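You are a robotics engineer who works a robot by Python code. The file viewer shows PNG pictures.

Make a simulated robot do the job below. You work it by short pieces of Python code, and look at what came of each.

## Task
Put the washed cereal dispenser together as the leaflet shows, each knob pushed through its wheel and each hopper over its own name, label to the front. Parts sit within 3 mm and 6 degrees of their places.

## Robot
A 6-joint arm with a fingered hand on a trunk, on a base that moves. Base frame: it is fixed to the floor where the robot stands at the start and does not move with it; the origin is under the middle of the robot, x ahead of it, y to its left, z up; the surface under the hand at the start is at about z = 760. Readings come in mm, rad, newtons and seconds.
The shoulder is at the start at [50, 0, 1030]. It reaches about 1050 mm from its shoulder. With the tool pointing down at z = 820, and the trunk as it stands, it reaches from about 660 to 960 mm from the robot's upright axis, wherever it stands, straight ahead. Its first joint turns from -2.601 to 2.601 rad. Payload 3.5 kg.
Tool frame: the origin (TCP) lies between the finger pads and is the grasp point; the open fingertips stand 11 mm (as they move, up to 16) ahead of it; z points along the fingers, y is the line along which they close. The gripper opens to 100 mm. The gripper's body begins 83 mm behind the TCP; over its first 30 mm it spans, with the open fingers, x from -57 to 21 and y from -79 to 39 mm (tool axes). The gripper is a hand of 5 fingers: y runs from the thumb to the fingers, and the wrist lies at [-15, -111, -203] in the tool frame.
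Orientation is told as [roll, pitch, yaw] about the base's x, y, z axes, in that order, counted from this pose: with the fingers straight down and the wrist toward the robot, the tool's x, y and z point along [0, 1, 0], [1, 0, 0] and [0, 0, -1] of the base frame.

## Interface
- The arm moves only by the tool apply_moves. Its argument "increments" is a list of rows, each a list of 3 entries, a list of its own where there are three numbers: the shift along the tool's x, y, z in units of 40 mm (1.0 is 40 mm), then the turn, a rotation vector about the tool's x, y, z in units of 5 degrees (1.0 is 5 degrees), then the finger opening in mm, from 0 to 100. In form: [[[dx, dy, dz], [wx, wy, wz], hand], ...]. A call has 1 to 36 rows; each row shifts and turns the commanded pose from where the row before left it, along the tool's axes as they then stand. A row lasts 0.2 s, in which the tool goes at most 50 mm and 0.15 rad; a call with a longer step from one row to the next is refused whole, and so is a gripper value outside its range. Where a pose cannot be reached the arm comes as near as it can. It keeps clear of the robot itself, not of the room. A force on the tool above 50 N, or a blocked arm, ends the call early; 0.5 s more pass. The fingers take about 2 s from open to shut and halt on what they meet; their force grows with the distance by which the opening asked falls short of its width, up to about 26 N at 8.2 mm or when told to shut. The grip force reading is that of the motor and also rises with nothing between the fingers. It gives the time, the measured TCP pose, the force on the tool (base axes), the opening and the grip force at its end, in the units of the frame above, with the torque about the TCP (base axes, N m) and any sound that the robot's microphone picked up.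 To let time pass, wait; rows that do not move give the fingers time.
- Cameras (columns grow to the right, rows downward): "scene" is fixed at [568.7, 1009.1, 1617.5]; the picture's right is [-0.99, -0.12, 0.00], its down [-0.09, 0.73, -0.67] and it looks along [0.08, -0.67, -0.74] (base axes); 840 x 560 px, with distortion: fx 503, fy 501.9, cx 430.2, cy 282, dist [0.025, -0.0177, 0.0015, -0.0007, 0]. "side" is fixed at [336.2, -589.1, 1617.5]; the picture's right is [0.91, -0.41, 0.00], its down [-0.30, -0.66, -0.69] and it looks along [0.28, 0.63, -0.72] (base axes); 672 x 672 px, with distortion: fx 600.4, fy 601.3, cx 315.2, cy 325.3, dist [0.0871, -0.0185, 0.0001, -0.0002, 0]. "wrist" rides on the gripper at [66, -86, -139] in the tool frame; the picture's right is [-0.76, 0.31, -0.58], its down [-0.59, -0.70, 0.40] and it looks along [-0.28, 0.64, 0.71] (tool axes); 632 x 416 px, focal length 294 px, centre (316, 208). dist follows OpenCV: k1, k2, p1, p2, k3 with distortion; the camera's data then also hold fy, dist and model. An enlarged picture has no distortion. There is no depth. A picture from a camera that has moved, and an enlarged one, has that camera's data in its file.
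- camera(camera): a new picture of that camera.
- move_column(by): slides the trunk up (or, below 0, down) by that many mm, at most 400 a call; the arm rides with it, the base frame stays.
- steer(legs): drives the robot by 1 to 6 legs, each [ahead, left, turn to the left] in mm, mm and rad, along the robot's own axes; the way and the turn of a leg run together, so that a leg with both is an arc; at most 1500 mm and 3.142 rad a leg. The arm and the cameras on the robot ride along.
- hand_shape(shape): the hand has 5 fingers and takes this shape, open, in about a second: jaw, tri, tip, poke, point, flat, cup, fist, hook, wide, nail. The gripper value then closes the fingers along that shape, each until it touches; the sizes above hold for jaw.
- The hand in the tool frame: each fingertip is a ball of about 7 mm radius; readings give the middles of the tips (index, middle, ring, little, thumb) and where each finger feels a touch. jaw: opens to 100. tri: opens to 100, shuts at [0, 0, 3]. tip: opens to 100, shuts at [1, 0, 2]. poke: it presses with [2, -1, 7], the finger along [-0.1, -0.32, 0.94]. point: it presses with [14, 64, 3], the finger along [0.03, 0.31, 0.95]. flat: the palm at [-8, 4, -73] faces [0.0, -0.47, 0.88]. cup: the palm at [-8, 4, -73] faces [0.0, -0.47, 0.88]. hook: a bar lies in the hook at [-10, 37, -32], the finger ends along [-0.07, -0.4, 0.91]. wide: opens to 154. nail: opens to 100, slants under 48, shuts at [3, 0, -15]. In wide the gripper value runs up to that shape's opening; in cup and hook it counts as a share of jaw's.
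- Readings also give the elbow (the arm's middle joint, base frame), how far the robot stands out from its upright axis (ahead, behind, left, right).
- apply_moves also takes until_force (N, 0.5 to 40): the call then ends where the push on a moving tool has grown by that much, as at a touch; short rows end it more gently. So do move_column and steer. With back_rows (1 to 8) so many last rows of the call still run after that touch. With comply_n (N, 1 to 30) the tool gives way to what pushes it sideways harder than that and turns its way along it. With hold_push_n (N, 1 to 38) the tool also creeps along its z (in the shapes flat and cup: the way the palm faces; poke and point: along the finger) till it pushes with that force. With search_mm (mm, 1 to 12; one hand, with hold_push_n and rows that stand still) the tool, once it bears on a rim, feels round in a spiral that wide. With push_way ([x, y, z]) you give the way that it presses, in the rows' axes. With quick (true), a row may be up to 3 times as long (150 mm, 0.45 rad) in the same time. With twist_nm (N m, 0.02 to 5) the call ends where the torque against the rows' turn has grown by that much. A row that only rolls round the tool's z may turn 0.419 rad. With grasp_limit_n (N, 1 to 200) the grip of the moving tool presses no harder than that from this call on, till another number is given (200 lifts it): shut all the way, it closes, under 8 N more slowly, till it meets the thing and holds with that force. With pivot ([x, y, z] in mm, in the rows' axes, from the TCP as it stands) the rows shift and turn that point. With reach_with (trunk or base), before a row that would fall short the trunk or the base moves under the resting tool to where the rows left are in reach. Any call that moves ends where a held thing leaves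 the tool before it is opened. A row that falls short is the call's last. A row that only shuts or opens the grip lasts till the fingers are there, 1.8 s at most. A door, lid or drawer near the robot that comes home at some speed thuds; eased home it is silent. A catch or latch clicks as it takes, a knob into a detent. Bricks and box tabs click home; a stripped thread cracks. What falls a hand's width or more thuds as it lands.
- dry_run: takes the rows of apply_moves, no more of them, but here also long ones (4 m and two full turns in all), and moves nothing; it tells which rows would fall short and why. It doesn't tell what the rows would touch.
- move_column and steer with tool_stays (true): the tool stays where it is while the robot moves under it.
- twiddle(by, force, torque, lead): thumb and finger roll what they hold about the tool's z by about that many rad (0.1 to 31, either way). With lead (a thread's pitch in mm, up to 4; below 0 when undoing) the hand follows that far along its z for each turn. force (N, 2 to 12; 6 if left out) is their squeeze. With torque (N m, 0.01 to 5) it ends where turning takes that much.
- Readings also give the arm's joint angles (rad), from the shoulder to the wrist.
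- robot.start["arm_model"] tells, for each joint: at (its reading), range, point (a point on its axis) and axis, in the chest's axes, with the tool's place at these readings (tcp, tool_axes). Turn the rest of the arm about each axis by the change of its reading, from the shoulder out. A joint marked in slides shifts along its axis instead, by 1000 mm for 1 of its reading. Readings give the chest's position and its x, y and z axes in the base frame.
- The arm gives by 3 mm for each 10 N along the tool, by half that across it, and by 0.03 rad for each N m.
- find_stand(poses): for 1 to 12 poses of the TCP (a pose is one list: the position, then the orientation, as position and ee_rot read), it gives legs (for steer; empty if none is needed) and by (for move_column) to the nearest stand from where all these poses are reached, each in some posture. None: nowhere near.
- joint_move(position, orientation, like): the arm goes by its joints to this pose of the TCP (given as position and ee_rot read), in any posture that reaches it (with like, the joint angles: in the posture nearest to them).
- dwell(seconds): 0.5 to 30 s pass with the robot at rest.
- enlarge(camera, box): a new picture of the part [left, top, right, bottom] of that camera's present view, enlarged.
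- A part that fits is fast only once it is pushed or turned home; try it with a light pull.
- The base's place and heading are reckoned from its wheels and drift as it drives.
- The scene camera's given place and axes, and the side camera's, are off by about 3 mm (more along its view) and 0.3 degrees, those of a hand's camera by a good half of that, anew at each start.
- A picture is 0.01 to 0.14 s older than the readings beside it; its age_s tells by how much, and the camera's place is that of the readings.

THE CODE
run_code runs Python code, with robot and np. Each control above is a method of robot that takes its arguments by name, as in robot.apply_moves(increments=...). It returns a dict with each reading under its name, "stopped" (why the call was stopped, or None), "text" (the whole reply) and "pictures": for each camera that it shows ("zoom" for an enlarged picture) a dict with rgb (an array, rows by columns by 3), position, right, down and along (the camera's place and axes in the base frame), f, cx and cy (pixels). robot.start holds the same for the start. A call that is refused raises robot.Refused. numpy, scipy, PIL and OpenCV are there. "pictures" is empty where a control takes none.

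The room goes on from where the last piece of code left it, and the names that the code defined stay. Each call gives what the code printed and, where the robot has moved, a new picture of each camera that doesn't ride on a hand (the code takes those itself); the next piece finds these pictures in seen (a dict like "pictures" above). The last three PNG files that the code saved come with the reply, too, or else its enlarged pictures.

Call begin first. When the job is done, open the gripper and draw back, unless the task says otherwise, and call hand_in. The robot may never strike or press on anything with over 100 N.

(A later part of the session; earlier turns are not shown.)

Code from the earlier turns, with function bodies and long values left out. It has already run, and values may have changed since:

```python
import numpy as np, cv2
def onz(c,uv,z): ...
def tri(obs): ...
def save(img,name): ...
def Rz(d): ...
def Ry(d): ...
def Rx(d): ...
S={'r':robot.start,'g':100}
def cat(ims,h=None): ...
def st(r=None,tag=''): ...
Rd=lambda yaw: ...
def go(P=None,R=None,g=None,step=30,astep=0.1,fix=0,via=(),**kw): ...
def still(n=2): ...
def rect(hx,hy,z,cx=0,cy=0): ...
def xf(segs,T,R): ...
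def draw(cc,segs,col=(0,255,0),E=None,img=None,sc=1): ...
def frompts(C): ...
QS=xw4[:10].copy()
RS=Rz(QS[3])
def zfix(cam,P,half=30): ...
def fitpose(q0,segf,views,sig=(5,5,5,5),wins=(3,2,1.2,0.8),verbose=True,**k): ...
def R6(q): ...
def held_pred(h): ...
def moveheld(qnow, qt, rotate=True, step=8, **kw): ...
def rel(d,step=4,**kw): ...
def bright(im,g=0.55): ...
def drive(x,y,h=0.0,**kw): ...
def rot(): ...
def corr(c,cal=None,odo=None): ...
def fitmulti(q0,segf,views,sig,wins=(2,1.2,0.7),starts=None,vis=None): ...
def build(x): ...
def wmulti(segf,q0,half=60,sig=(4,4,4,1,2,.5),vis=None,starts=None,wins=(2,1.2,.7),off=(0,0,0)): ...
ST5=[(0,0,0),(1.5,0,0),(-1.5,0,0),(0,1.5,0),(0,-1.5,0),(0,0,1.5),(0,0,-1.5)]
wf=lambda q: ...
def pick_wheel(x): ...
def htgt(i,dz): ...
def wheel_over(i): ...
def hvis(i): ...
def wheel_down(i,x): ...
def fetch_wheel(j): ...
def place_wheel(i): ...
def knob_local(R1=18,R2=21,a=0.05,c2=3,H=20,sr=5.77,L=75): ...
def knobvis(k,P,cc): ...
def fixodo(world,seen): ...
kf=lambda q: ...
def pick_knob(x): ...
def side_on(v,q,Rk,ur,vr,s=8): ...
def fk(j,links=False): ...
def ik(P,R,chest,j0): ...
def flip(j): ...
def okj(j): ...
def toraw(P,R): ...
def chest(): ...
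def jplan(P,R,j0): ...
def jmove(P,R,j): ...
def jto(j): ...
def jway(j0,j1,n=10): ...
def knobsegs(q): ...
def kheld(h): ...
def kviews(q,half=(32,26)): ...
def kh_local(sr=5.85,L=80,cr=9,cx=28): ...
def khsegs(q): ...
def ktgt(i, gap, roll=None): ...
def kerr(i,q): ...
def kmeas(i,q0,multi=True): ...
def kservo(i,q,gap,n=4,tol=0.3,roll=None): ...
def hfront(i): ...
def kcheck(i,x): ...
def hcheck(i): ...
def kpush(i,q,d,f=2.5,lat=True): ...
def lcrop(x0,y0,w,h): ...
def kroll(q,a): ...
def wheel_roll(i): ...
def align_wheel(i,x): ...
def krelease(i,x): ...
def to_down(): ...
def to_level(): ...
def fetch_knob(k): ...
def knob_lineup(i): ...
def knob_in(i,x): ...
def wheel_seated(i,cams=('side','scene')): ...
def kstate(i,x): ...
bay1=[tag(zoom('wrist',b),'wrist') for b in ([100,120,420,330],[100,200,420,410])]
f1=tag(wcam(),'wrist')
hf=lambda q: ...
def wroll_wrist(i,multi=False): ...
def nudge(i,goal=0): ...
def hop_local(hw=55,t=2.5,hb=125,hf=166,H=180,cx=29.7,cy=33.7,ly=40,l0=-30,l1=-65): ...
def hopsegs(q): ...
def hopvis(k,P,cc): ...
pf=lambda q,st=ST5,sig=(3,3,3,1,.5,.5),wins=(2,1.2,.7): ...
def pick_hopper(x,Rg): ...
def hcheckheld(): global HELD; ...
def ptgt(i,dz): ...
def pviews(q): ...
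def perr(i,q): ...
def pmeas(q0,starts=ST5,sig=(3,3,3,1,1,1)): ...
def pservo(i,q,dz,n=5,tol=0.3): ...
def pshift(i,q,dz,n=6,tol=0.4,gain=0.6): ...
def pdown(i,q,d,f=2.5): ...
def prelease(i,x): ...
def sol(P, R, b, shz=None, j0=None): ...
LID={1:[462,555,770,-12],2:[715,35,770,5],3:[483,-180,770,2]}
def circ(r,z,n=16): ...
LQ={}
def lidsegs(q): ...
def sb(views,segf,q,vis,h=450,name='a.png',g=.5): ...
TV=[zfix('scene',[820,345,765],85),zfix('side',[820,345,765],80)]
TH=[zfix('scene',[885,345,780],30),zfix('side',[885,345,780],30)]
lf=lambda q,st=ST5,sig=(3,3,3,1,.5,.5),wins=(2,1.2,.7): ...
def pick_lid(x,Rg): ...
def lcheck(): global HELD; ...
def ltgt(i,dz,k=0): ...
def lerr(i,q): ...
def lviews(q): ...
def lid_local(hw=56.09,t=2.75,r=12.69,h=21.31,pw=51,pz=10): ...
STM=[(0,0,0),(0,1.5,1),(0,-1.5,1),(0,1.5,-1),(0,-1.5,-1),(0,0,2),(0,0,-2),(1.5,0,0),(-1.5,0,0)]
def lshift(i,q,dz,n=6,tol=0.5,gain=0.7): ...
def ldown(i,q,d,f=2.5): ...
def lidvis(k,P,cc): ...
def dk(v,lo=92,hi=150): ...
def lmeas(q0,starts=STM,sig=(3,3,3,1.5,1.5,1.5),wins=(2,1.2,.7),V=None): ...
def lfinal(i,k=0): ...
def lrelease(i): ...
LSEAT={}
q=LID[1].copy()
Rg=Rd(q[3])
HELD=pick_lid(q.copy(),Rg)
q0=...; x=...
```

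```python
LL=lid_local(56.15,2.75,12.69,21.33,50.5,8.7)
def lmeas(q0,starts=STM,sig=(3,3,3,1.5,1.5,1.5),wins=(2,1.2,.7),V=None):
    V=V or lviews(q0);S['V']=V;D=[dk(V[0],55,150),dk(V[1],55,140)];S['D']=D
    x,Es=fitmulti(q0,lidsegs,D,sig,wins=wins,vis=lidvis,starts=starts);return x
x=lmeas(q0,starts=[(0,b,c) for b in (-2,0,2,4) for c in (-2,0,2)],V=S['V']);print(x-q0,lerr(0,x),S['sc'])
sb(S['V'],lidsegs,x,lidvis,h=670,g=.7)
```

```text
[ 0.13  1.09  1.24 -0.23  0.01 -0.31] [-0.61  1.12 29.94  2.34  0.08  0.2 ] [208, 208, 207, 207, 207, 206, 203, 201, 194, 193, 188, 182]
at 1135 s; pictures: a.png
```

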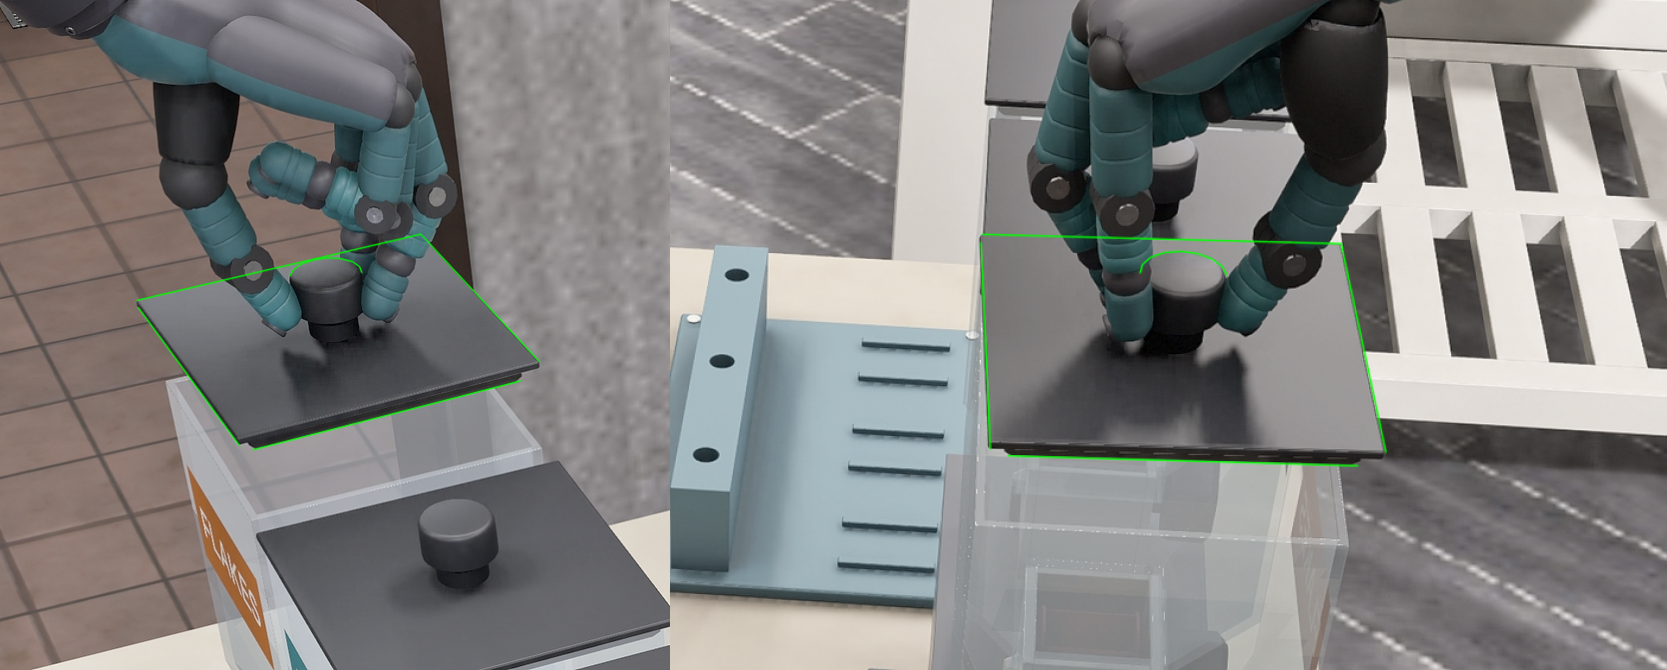

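```python
moveheld(x,ltgt(0,17),step=5);still(2);x=lmeas(ltgt(0,17));print(lerr(0,x),S['sc'])
x=lshift(0,x,10.5,tol=0.6)
sb(S['V'],lidsegs,x,lidvis,h=670,g=.7)
```

```text
[ 0.08 -0.32 17.58  1.65  0.1  -0.08] [217, 199, 198, 198, 198, 198, 195, 191, 183]
 lid [-0.05 -1.08 10.95 -1.03  0.08 -0.17] [220, 220, 220]
 lid [ 0.44  0.31  9.84 -0.28 -0.    0.09] [220, 220, 220]
at 1139 s; pictures: scene, side, a.png
```

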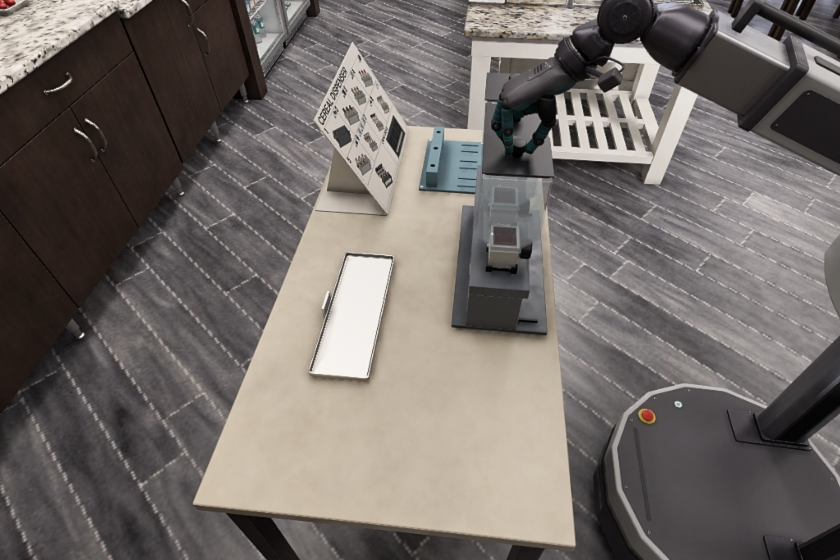

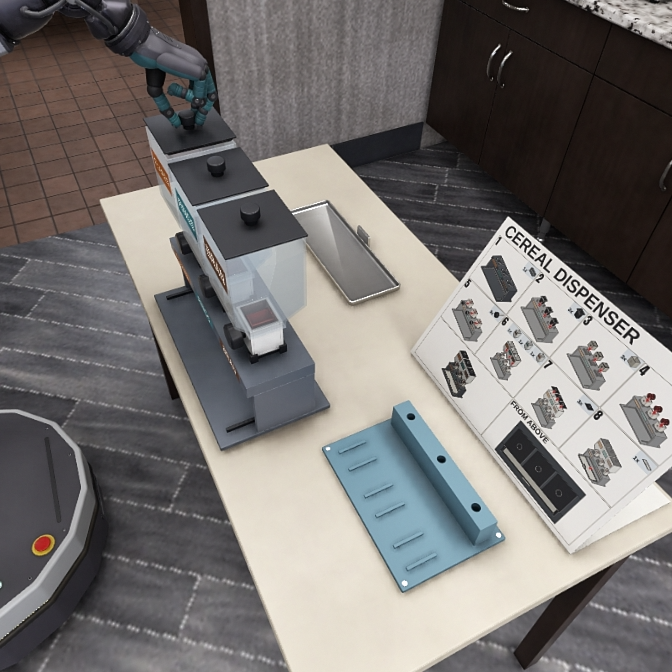

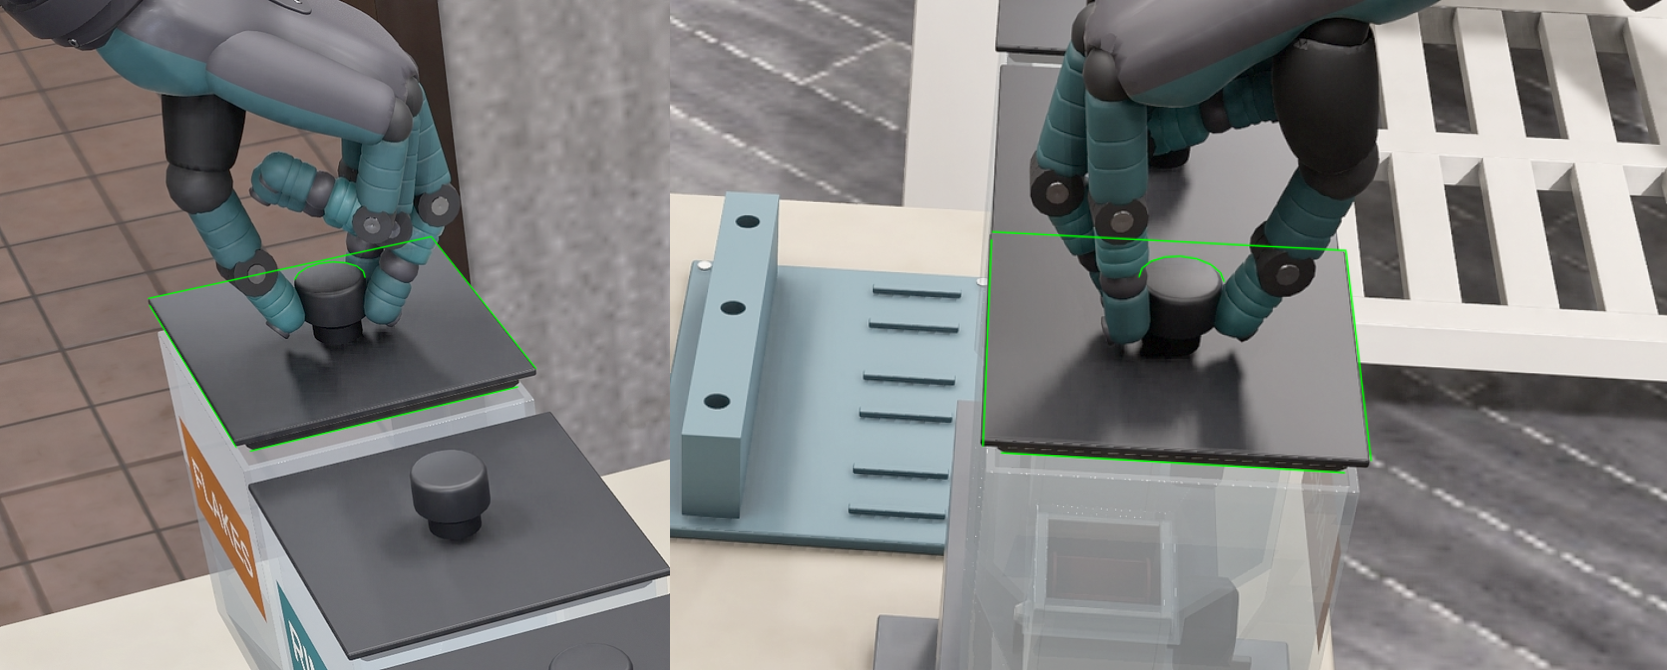

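```python
x,stp=ldown(0,x,6,f=2)
if not stp and np.abs(lerr(0,x)[4:]).max()<1.2:
    LQ['plug']=False;x,stp=ldown(0,x,8,f=2.5)
sb(S['V'],lidsegs,x,lidvis,h=670,g=.7);LQ['plug']=True
```

```text
down [-0.52  0.42  4.46 -0.36 -0.07 -0.12] [199, 189]  [-0.08, -0.14, -0.8]
down [ 1.23 -1.35 -1.09 -0.06  0.06 -0.03] [229, 224] stop [0.06, -0.05, -0.1]
at 1143 s; pictures: scene, side, a.png
```

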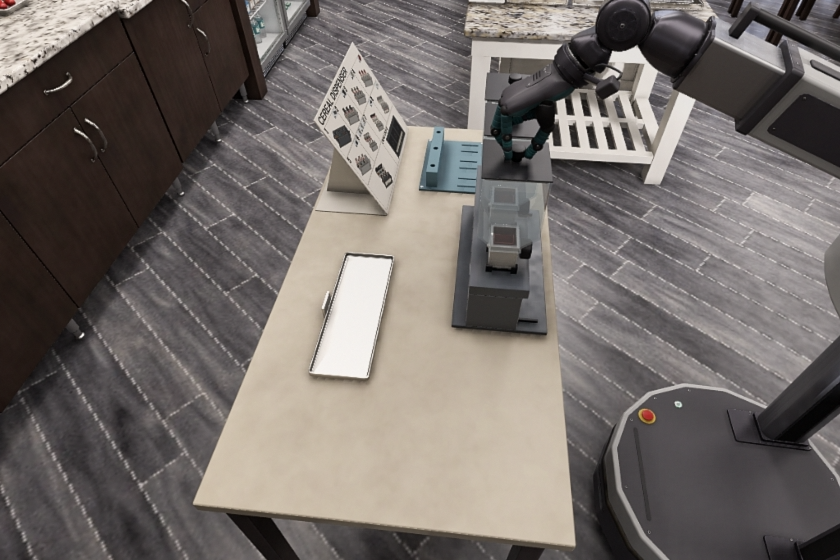

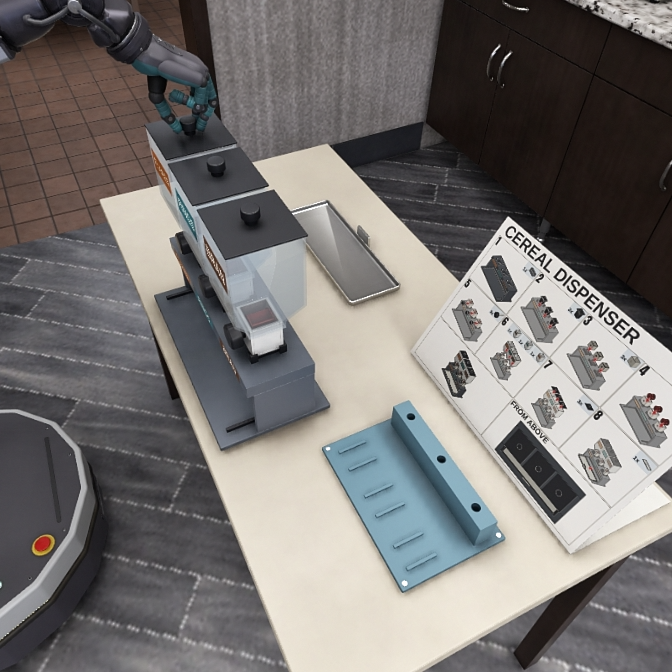

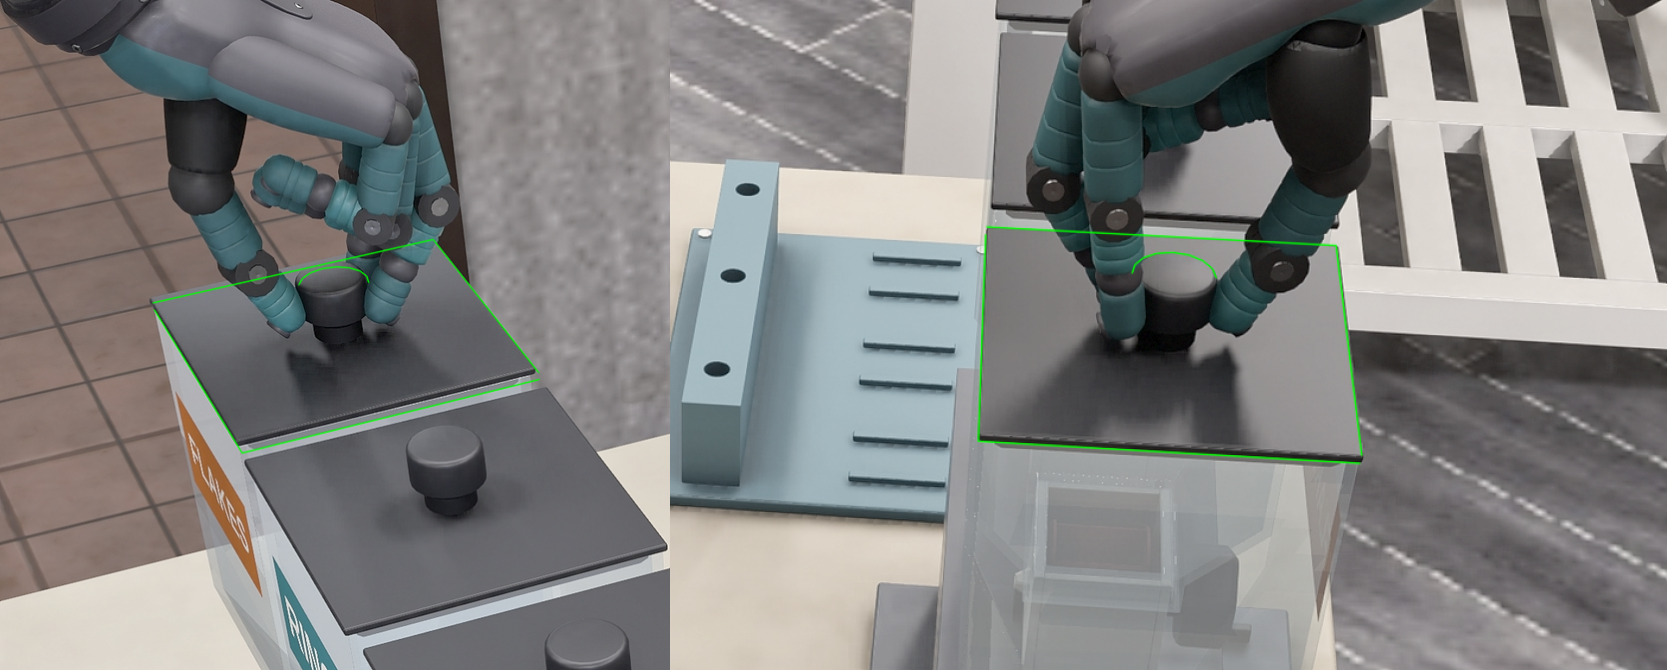

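```python
LSEAT[0]=lrelease(0)
```

```text
fingertips: [[8.4, 30.2, 4.2], [-9.1, 30.0, 3.5], [-23.2, -16.5, -41.1], [-32.8, -15.5, -48.6], [0.2, -31.0, 3.5]]
 p [524.2, 282.7, 1175.5] e [-0.5 -0.3  1. ] F [0.7, -0.7, 1.2] op 46.1 gf 0.0 stop None
final [ 0.67  0.89  0.15 -0.12 -0.16  0.02] [ 0.12  0.6   0.19  0.68 -0.16  0.02] [244, 244, 242, 241, 231, 217, 216, 212, 212]
at 1151 s; pictures: scene, side, a.png
```

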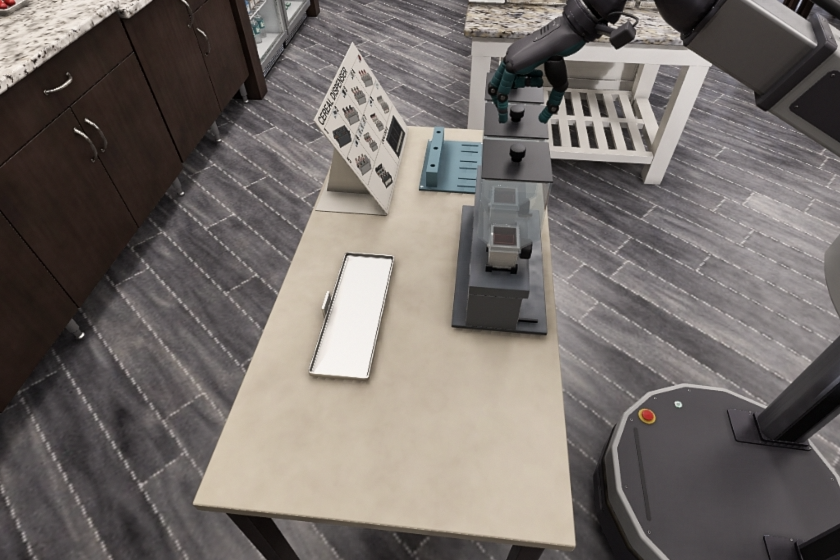

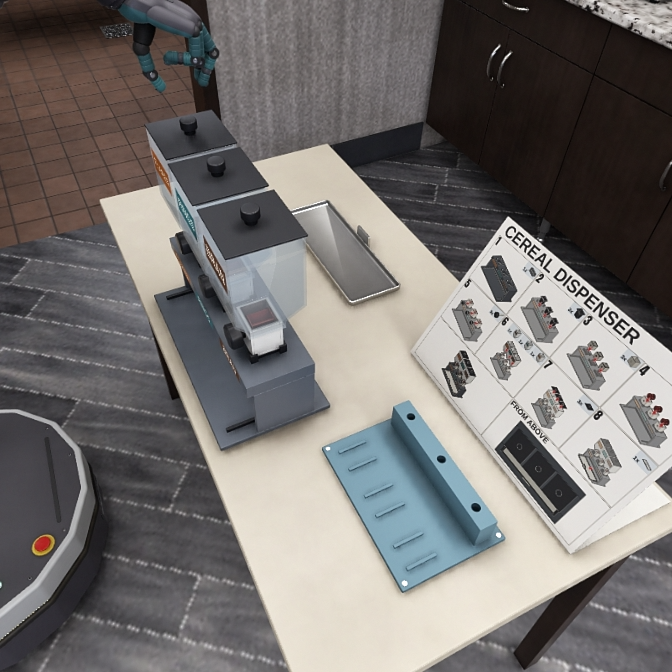

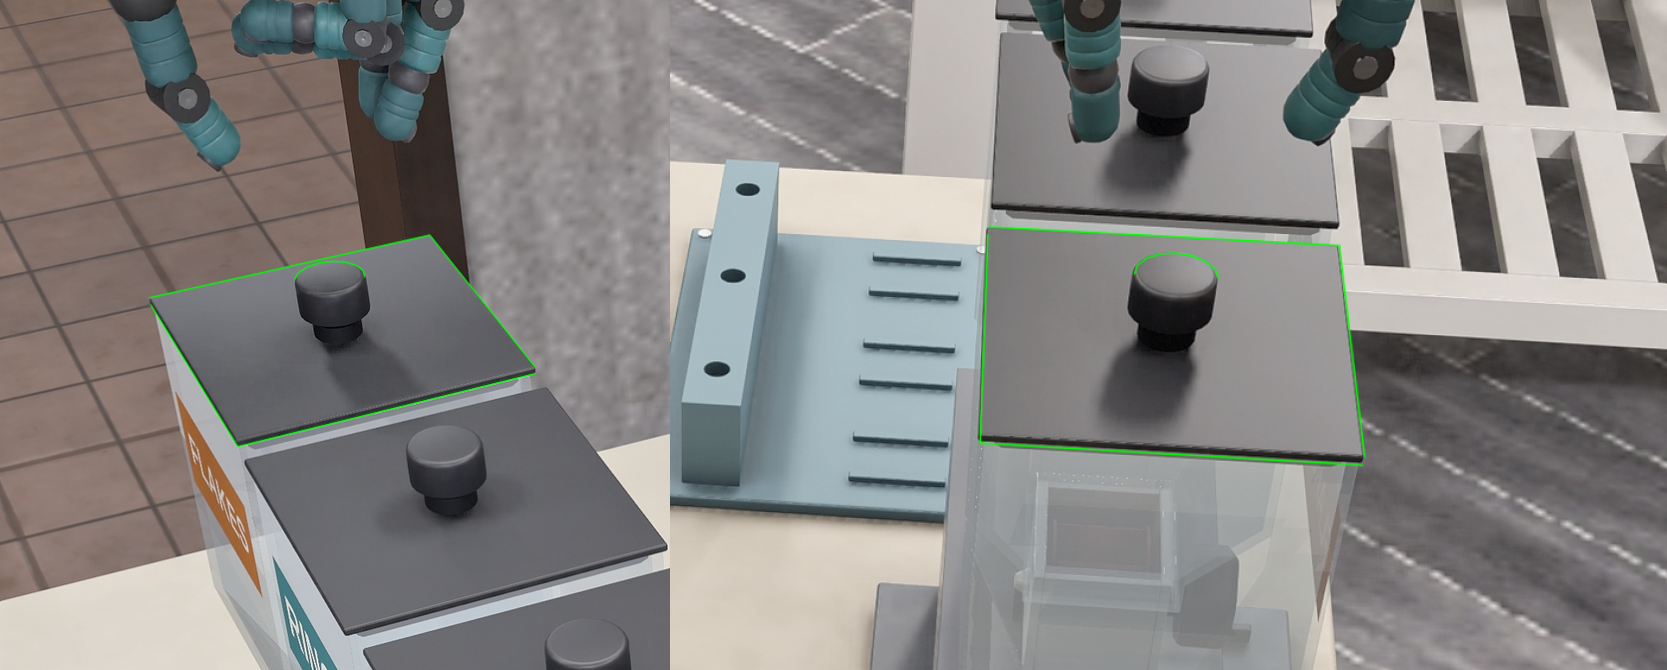

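```python
cS,cD=TH;k1=cS['rgb'].shape[0]/670;k2=cD['rgb'].shape[0]/670
prs=[((542,204),(1390,371)),((569,205),(1364,378)),((509,399),(1248,240)),((482,398),(1271,234))]
PP=[tri([(corr(cS),(a[0]*k1,a[1]*k1)),(corr(cD),((b[0]-997)*k2,b[1]*k2))]) for a,b in prs]
for p in PP: print(p)
hq=frompts(PP)
cS,cD=TV
prs=[((466,102),(1592,490)),((659,116),(1376,568)),((557,601),(1100,190)),((321,582),(1285,137))]
PP=[tri([(corr(cS),(a[0]*k1,a[1]*k1)),(corr(cD),((b[0]-997)*k2,b[1]*k2))]) for a,b in prs]
for p in PP: print(p)
tq=frompts(PP)
z1=zfix('side',[440,0,778],30);z2=zfix('side',[435,320,778],25);z3=zfix('scene',[450,330,778],35)
save(cat([bright(z['rgb'],.7) for z in (z1,z2,z3)],500),'a.png')
l1=robot.enlarge(camera='side',box=[485,415,595,525])['pictures']['zoom'];l2=robot.enlarge(camera='side',box=[570,425,645,500])['pictures']['zoom'];l3=robot.enlarge(camera='side',box=[425,335,495,405])['pictures']['zoom']
save(cat([l1['rgb'],l2['rgb'],l3['rgb']],590),'b.png')
print([type(globals().get(n)) for n in ('bay1','bay2','f1','f2')])
```

```text
(array([882.59, 319.51, 791.87]), [0.0, 0.0])
(array([876.95, 319.41, 792.16]), [0.2, 0.2])
(array([875.83, 368.25, 792.13]), [0.2, 0.2])
(array([881.11, 368.45, 791.84]), [0.3, 0.3])
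dims 5.467280977094309 48.90695378445205 [879.12 343.9  792.  ] -178.42288538853427
(array([879.81, 175.39, 773.13]), [0.5, 0.5])
(array([759.84, 171.08, 771.88]), [1.0, 1.0])
(array([752.3 , 509.32, 770.01]), [1.3, 1.3])
(array([870.29, 513.98, 769.5 ]), [0.8, 0.8])
dims 119.06231022531823 338.53424952694445 [815.56 342.44 771.13] -177.8414946227324
[<class 'list'>, <class 'list'>, <class 'dict'>, <class 'dict'>]
at 1151 s; pictures: a.png, b.png
```

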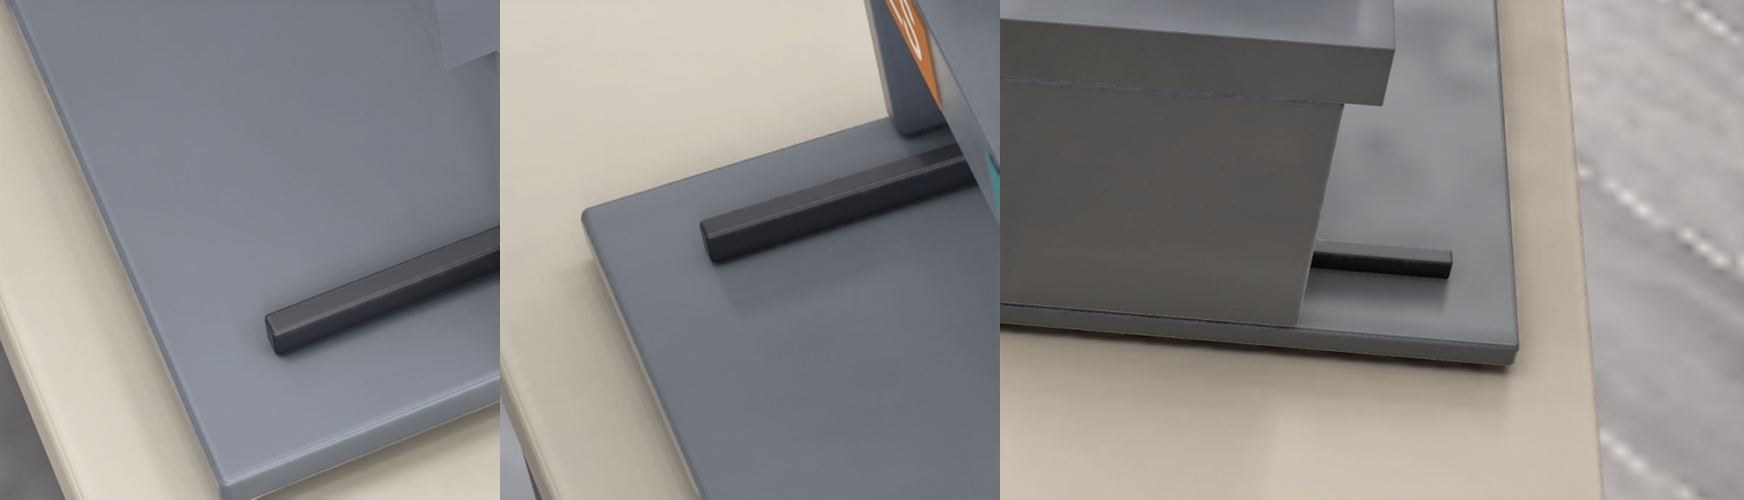

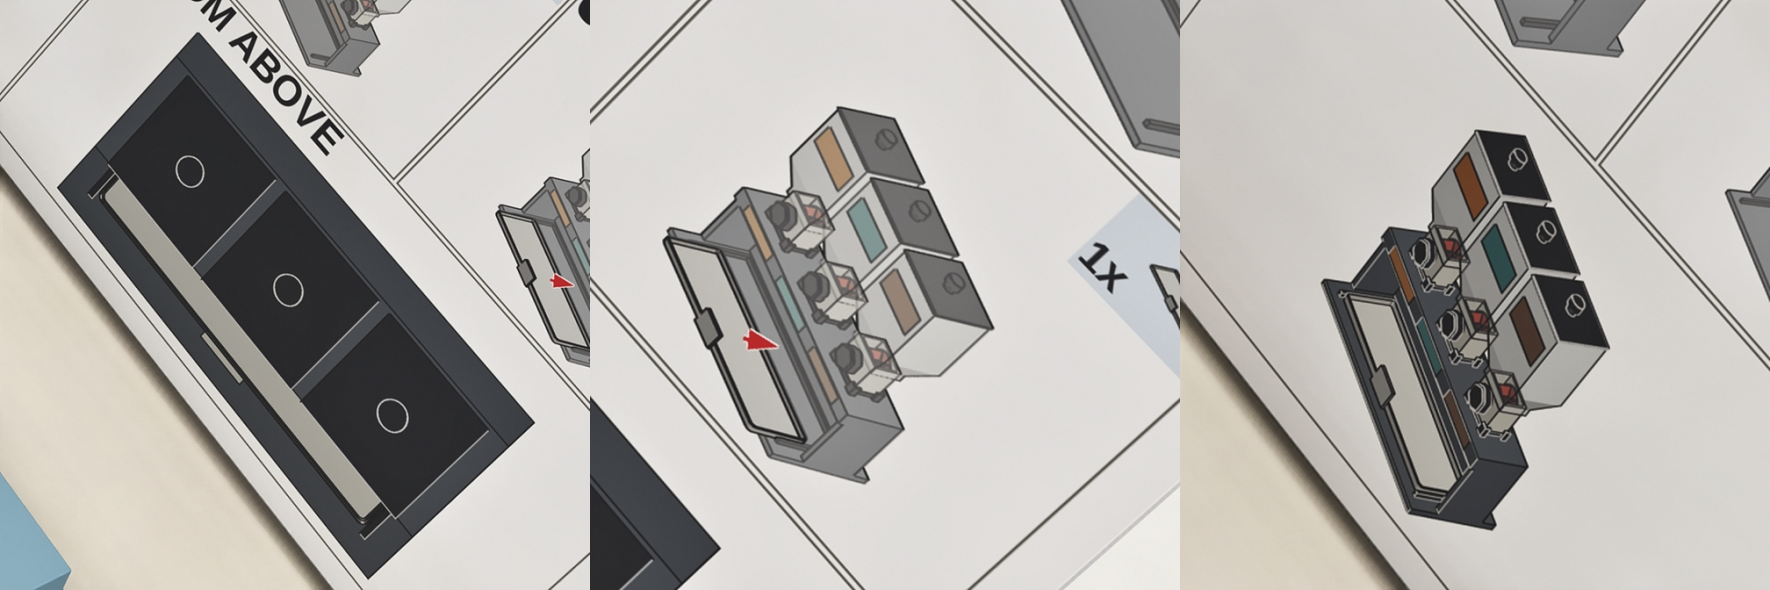

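```python
def sl(p): return RS.T@(np.array(p)-QS[:3])
k2=z2['rgb'].shape[0]/500;k3=z3['rgb'].shape[0]/500;k1=z1['rgb'].shape[0]/500
# left rail front top corners: outer(+y), inner(-y); plate front-left corner
for a,b in [((700,222),(1452,257)),((707,233),(1451,251)),((582,211),(1519,345))]:
    p,e=tri([(corr(z2),((a[0]-500)*k2,a[1]*k2)),(corr(z3),((b[0]-1000)*k3,b[1]*k3))]);print(p,e,sl(p))
def stand_local(px0=-112,px1=88,py=205,pz=-130,rx0=-90,ri=171.5,ro=177,rz=-120):
    s=[(np.array([px0,-py,pz]),np.array([px0,py,pz]))]
    return s
im=l1['rgb'];k=im.shape[0]/590
src=np.float32([(198,33),(535,422),(368,578),(58,187)])*k
W,H=410*4,200*4
M=cv2.getPerspectiveTransform(src,np.float32([(40,40),(40+W,40),(40+W,40+H),(40,40+H)]))
save(bright(cv2.warpPerspective(im,M,(W+80,H+80),flags=cv2.INTER_CUBIC),.7),'a.png')
z4=zfix('scene',[600,350,770],30);z5=zfix('side',[610,-45,770],30)
save(cat([bright(z4['rgb'],.7),bright(z5['rgb'],.7)],500),'b.png')
print([type(b) for b in bay1],f1.keys())
```

```text
[427.15 330.2  781.47] [0.2, 0.2] [ -89.73  175.19 -117.07]
[427.5  327.35 780.74] [0.0, 0.0] [ -89.46  172.33 -117.8 ]
[406.84 353.15 772.4 ] [0.1, 0.1] [-109.41  198.68 -126.14]
[<class 'dict'>, <class 'dict'>] dict_keys(['position', 'right', 'down', 'along', 'f', 'cx', 'cy', 'age_s', 'rgb', 'cam', 'tp', 'tR', 'odo'])
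at 1151 s; pictures: a.png, b.png
```

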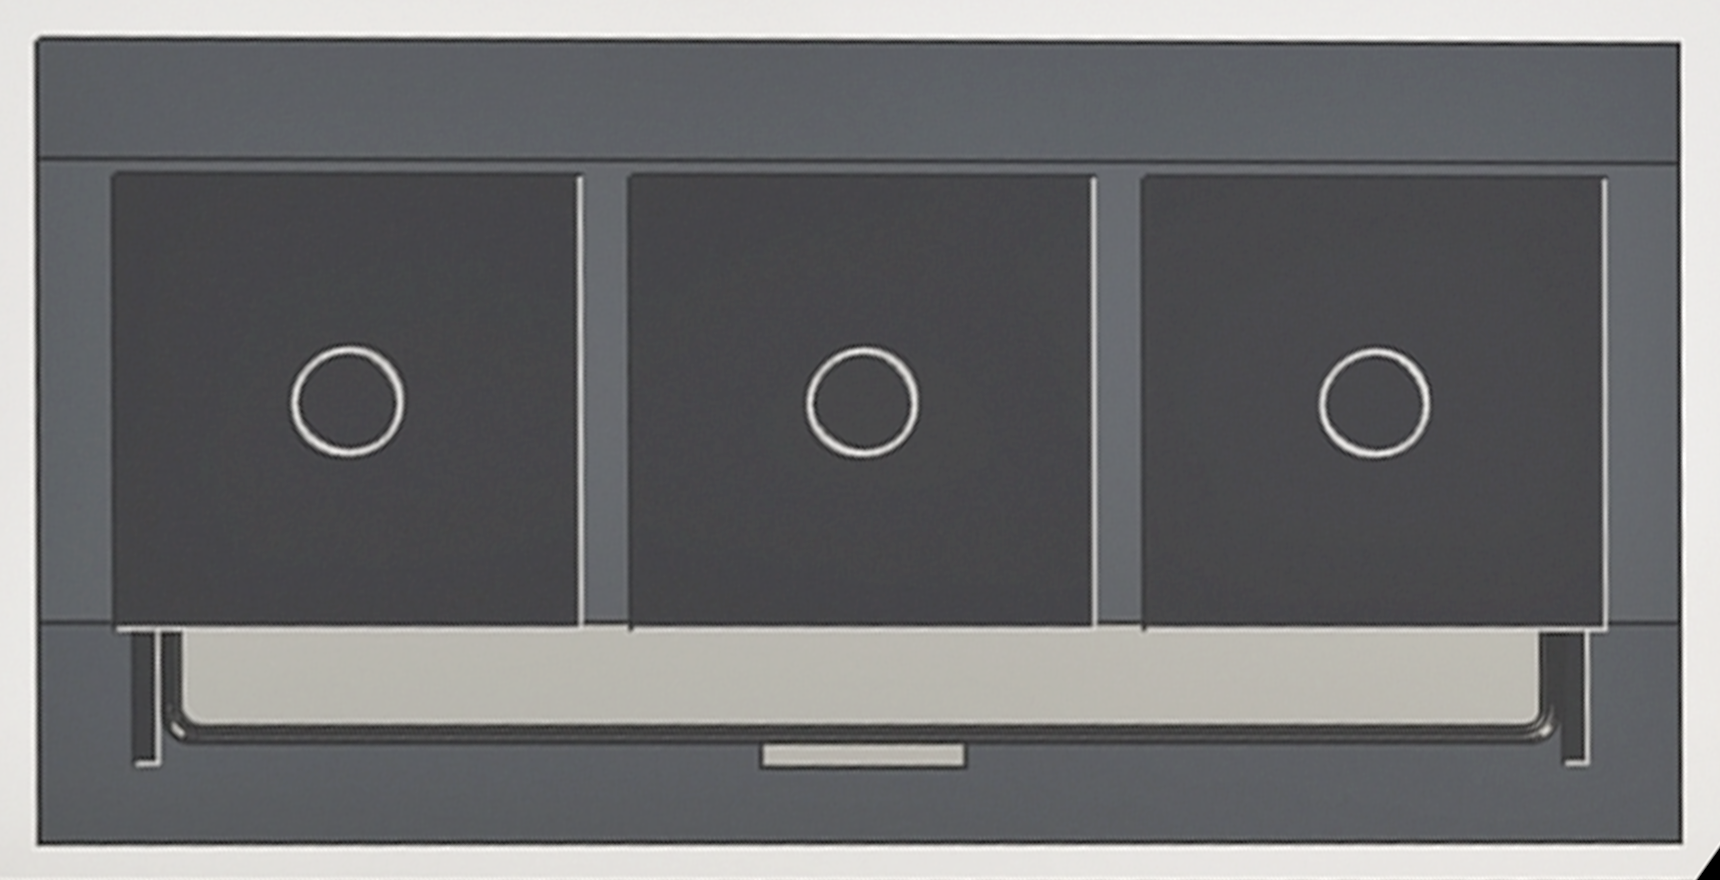

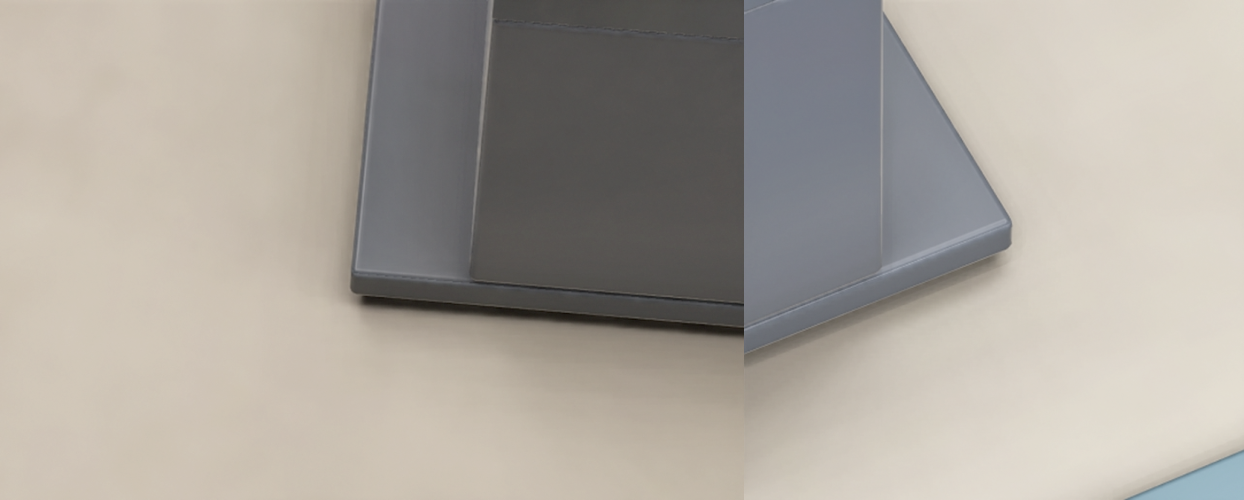

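```python
def tray_local(hx=60,hy=170,h=13.5,t0=60.5,t1=66.5,tw=25,th=34,zb=1.5,inb=1.0,c=9):
    A=np.array;s=[]
    def rr(hx,hy,z): return [(A([-hx+c,-hy,z]),A([hx-c,-hy,z])),(A([hx,-hy+c,z]),A([hx,hy-c,z])),(A([hx-c,hy,z]),A([-hx+c,hy,z])),(A([-hx,hy-c,z]),A([-hx,-hy+c,z]))]
    s+=rr(hx,hy,h)+rr(hx-inb,hy-inb,zb)
    s+=rect((t1-t0)/2,tw,th,cx=(t0+t1)/2)
    s+=[(A([x,y,th-1]),A([x,y,h+2])) for x,y in [(t0,-tw),(t1,-tw),(t1,tw),(t0,tw)]]
    return np.array(s,float)
TQ={};TL=tray_local()
def traysegs(q):
    TQ['q']=np.array(q[:6]);return xf(tray_local(*q[6:]) if len(q)>6 else TL,q[:3],R6(q))
def trayvis(k,P,cc):
    q=TQ['q'];R=R6(q);a=(P-q[:3])@R;d=(cc['position']-q[:3])@R-a;d/=np.linalg.norm(d,axis=1)[:,None]
    nrm=[(0,-1),(1,0),(0,1),(-1,0)];n=nrm[k%4];f=n[0]*d[:,0]+n[1]*d[:,1]
    ok=np.ones(len(P),bool)
    if k in (1,5): ok=abs(a[:,1]+ (20*d[:,1]/d[:,2])*.5)>25+abs(20*d[:,1]/d[:,2])*.5+3
    if k<4: return (f<=0.05)&ok
    if k<8: return (f>0.25)&ok&TQ.get('bot',True)
    if k<12: return f<=0.05
    A,B=[(-1,-1),(1,-1),(1,1),(-1,1)][k%4];return (A*d[:,0]>0)!=(B*d[:,1]>0)
q0=np.r_[815.6,342.4,758.3,1.9,0,0,60,170,13.5,60.5,66.5,25,34,1.5,1.0]
x,Es=fitpose(q0,traysegs,TV+TH,sig=(3,3,.05,2,.01,.01,1,1,1,1,1,1,1,1,1),vis=trayvis,wins=(2.5,1.5,1,.7));print(x)
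sb(TV,traysegs,x,trayvis,h=670,g=1);sb(TH,traysegs,x,trayvis,h=600,g=1,name='b.png')
cs=seen['scene'];cd=seen['side']
for nm,c,uvs in [('scene',cs,[(839,100),(839,280),(839,450),(839,559),(652,183),(560,559)]),('side',cd,[(0,60),(0,200),(0,400),(0,671),(335,165),(430,148),(218,160)])]:
    print(nm,[np.round(onz(c,uv,0)[:2]) for uv in uvs])
print([np.round(onz(cs,uv,758.3)) for uv in [(575,545),(194,506),(547,131)]])
```

```text
n,med [(172, 0.05), (275, 0.09), (58, 0.23), (73, 0.12)]
[816.34 342.55 758.3    1.55   0.    -0.    59.06 168.8   13.14  60.56  65.56  24.8   33.96   1.07   0.8 ]
scene [array([-1670., -2364.]), array([-1009.,  -688.]), array([-688.,  125.]), array([-553.,  471.]), array([ -326., -1303.]), array([245., 572.])]
side [array([ 138., 3632.]), array([  -6., 2113.]), array([-105.,  933.]), array([-160.,  103.]), array([1511., 1778.]), array([2020., 1719.]), array([ 996., 2056.])]
[array([373., 754., 758.]), array([986., 771., 758.]), array([ 377., -459.,  758.])]
at 1151 s; pictures: a.png, b.png
```

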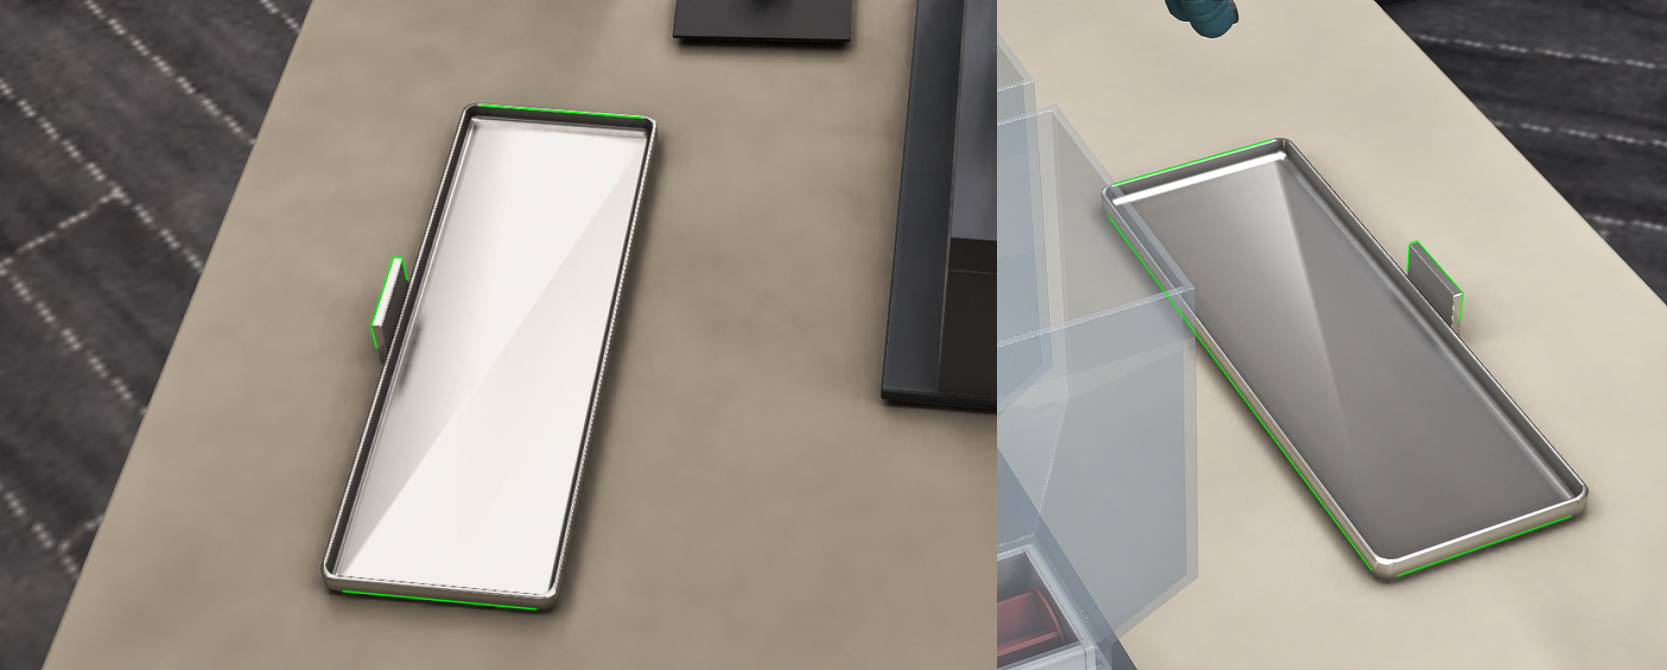

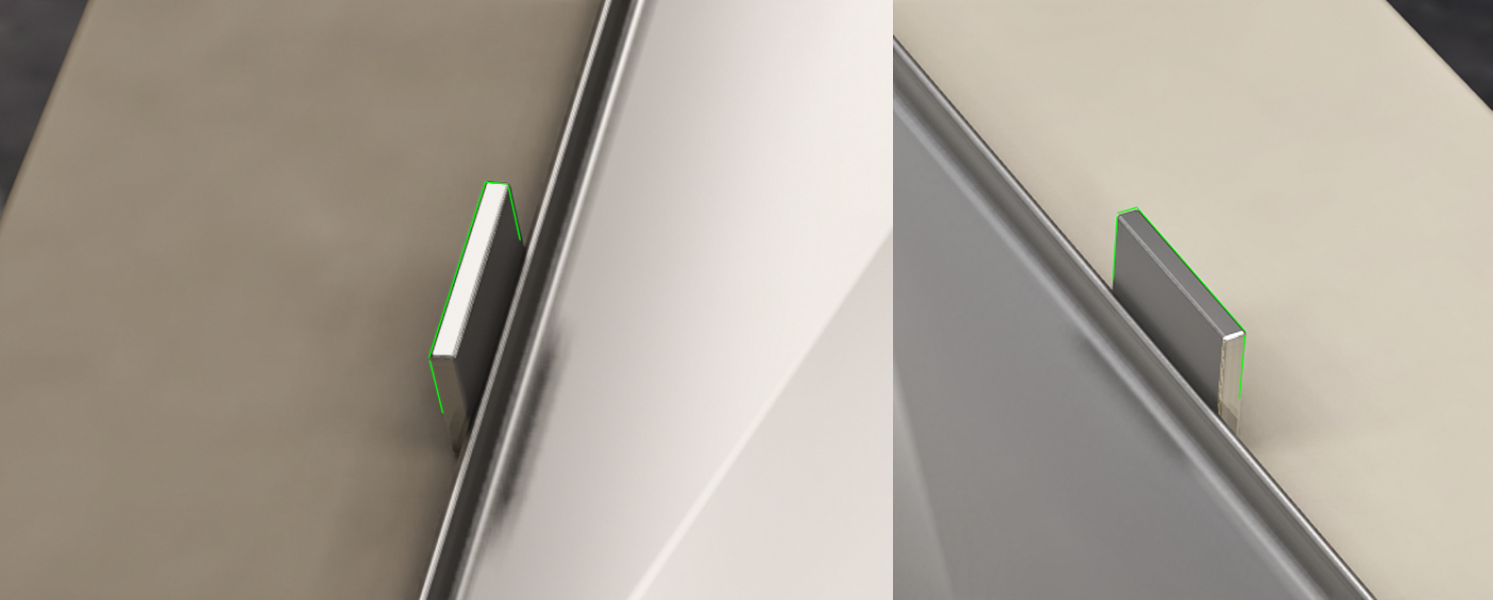

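```python
TL=tray_local(*x[6:]);TRAY=x[:6].copy()
def RA(th,roll=-28,tilt=0): return Rz(th)@Ry(tilt)@Rx(roll)@Rd(0)
def tabP(q,R,zb=24.5): return q[:3]+R6(q)@[63.1,0,zb]-R@[0,0,3.4]
print(Rx(30)@[0,0,-1],Ry(30)@[1,0,0])
go([560,480,1230],Rd(1.5),g=40,step=25)
drive(-100,600,0);drive(0,600,0)
R=RA(TRAY[3]);P=tabP(TRAY,R);print(P,sol(P,R,(0,600,0)))
go(P+[-20,70,110],R,via=[([800,600,1050],RA(1.5,-14))],step=25);st()
tf=lambda q,st=ST5,sig=(3,3,3,1,.3,.3),wins=(2,1.2,.7):wmulti(traysegs,q,half=200,sig=sig,vis=trayvis,starts=st,wins=wins,off=tuple(R6(q)@[30,0,15]))
x=tf(TRAY,st=None,sig=(8,8,3,1.5,.3,.3),wins=(5,3,1.5,1));print(x-TRAY,S['wq'],S['sc'])
sb([S['w']],traysegs,x,trayvis,h=600,g=1)
```

```text
[ 0.    0.5  -0.87] [ 0.87  0.   -0.5 ]
base [-101.9  593.8   -0. ] None
base [  0.6 600.9  -0. ] None
[879.37 345.85 785.8 ] (array([ 0.24,  1.28,  0.  ,  0.29, -0.4 , -0.55, -0.17]), True)
 p [865.3, 417.0, 894.2] e [-28.   -0.1   1.7] F [0.3, 0.0, 0.6] op 38.2 gf 0.0 stop None
[-2.77  2.86 -0.54  0.15 -0.38  0.09] (125, 0.06) [103, 99, 98, 79, 79, 79, 79, 79, 61, 59, 59]
at 1161 s; pictures: scene, side, a.png
```

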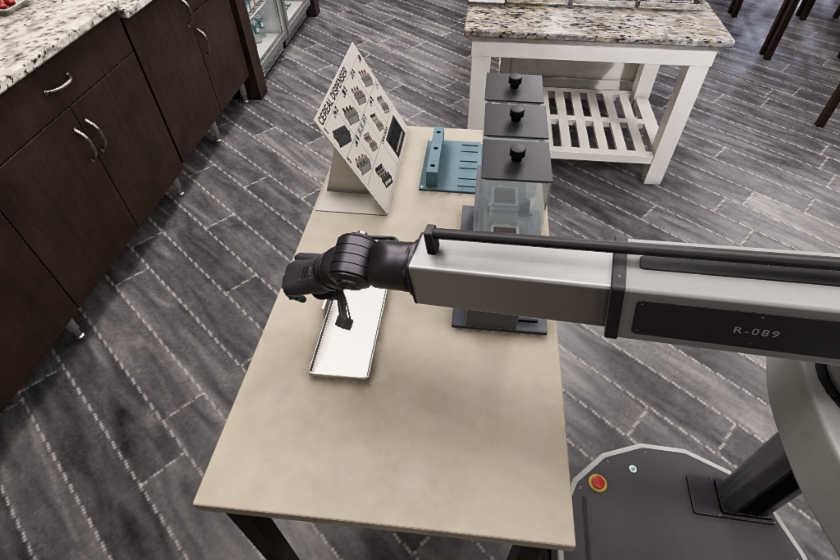

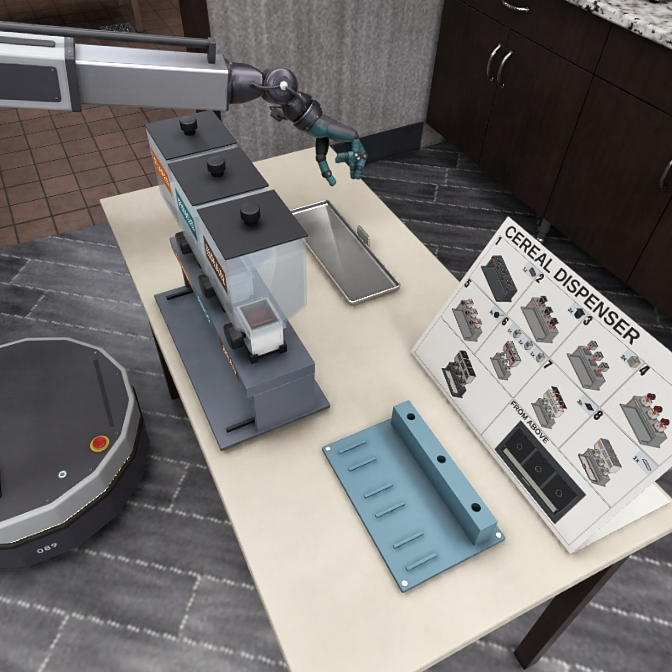

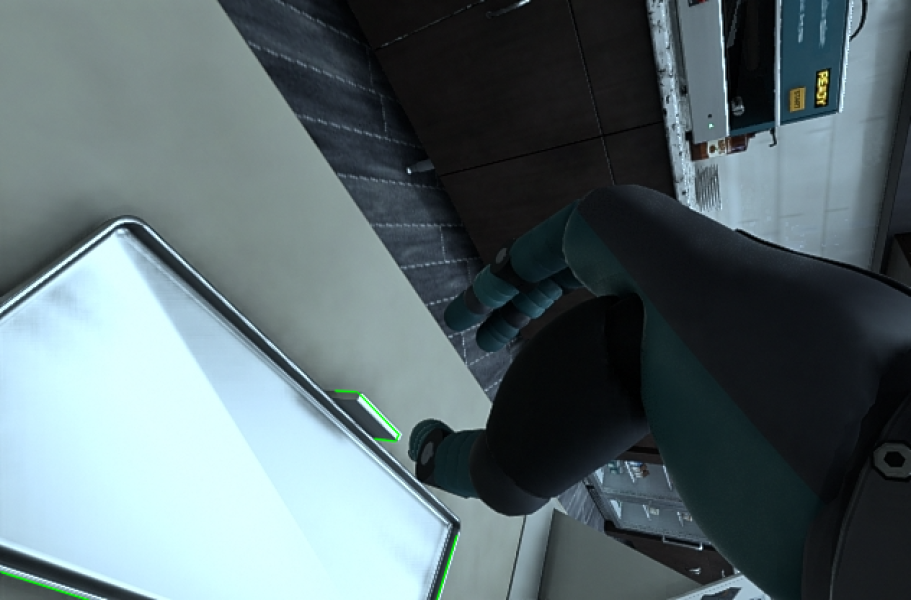

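```python
def fine(segs,vis,cc,sp=12):
    out=[]
    for k,(A,B) in enumerate(segs):
        n=max(1,int(np.linalg.norm(B-A)/sp));t=np.linspace(0,1,n+1)[:,None];P=A+(B-A)*t
        ok=vis(k,(P[1:]+P[:-1])/2,cc);out+=[(P[i],P[i+1]) for i in range(n) if ok[i]]
    return np.array(out)
def sb(views,segf,q,vis,h=450,name='a.png',g=.5):
    save(cat([draw(corr(v),fine(segf(q),vis,corr(v)),img=bright(v['rgb'],g)) for v in views],h),name)
fixodo(TRAY,x)
go(P+[0,12,38],R,step=12);still(2)
x=tf(TRAY,st=None,sig=(5,5,3,1.5,.3,.3),wins=(3,2,1.2,.7));print(x-TRAY,S['wq'],S['sc'])
sb([S['w'],zfix('side',P,50)],traysegs,x,trayvis,h=600,g=.8)
```

```text
[ 1.41 -1.38 -0.13 -0.05  0.11  0.01] (109, 0.19) [72, 72, 72, 72, 72, 72, 72, 72, 52, 52, 49]
at 1164 s; pictures: scene, side, a.png
```

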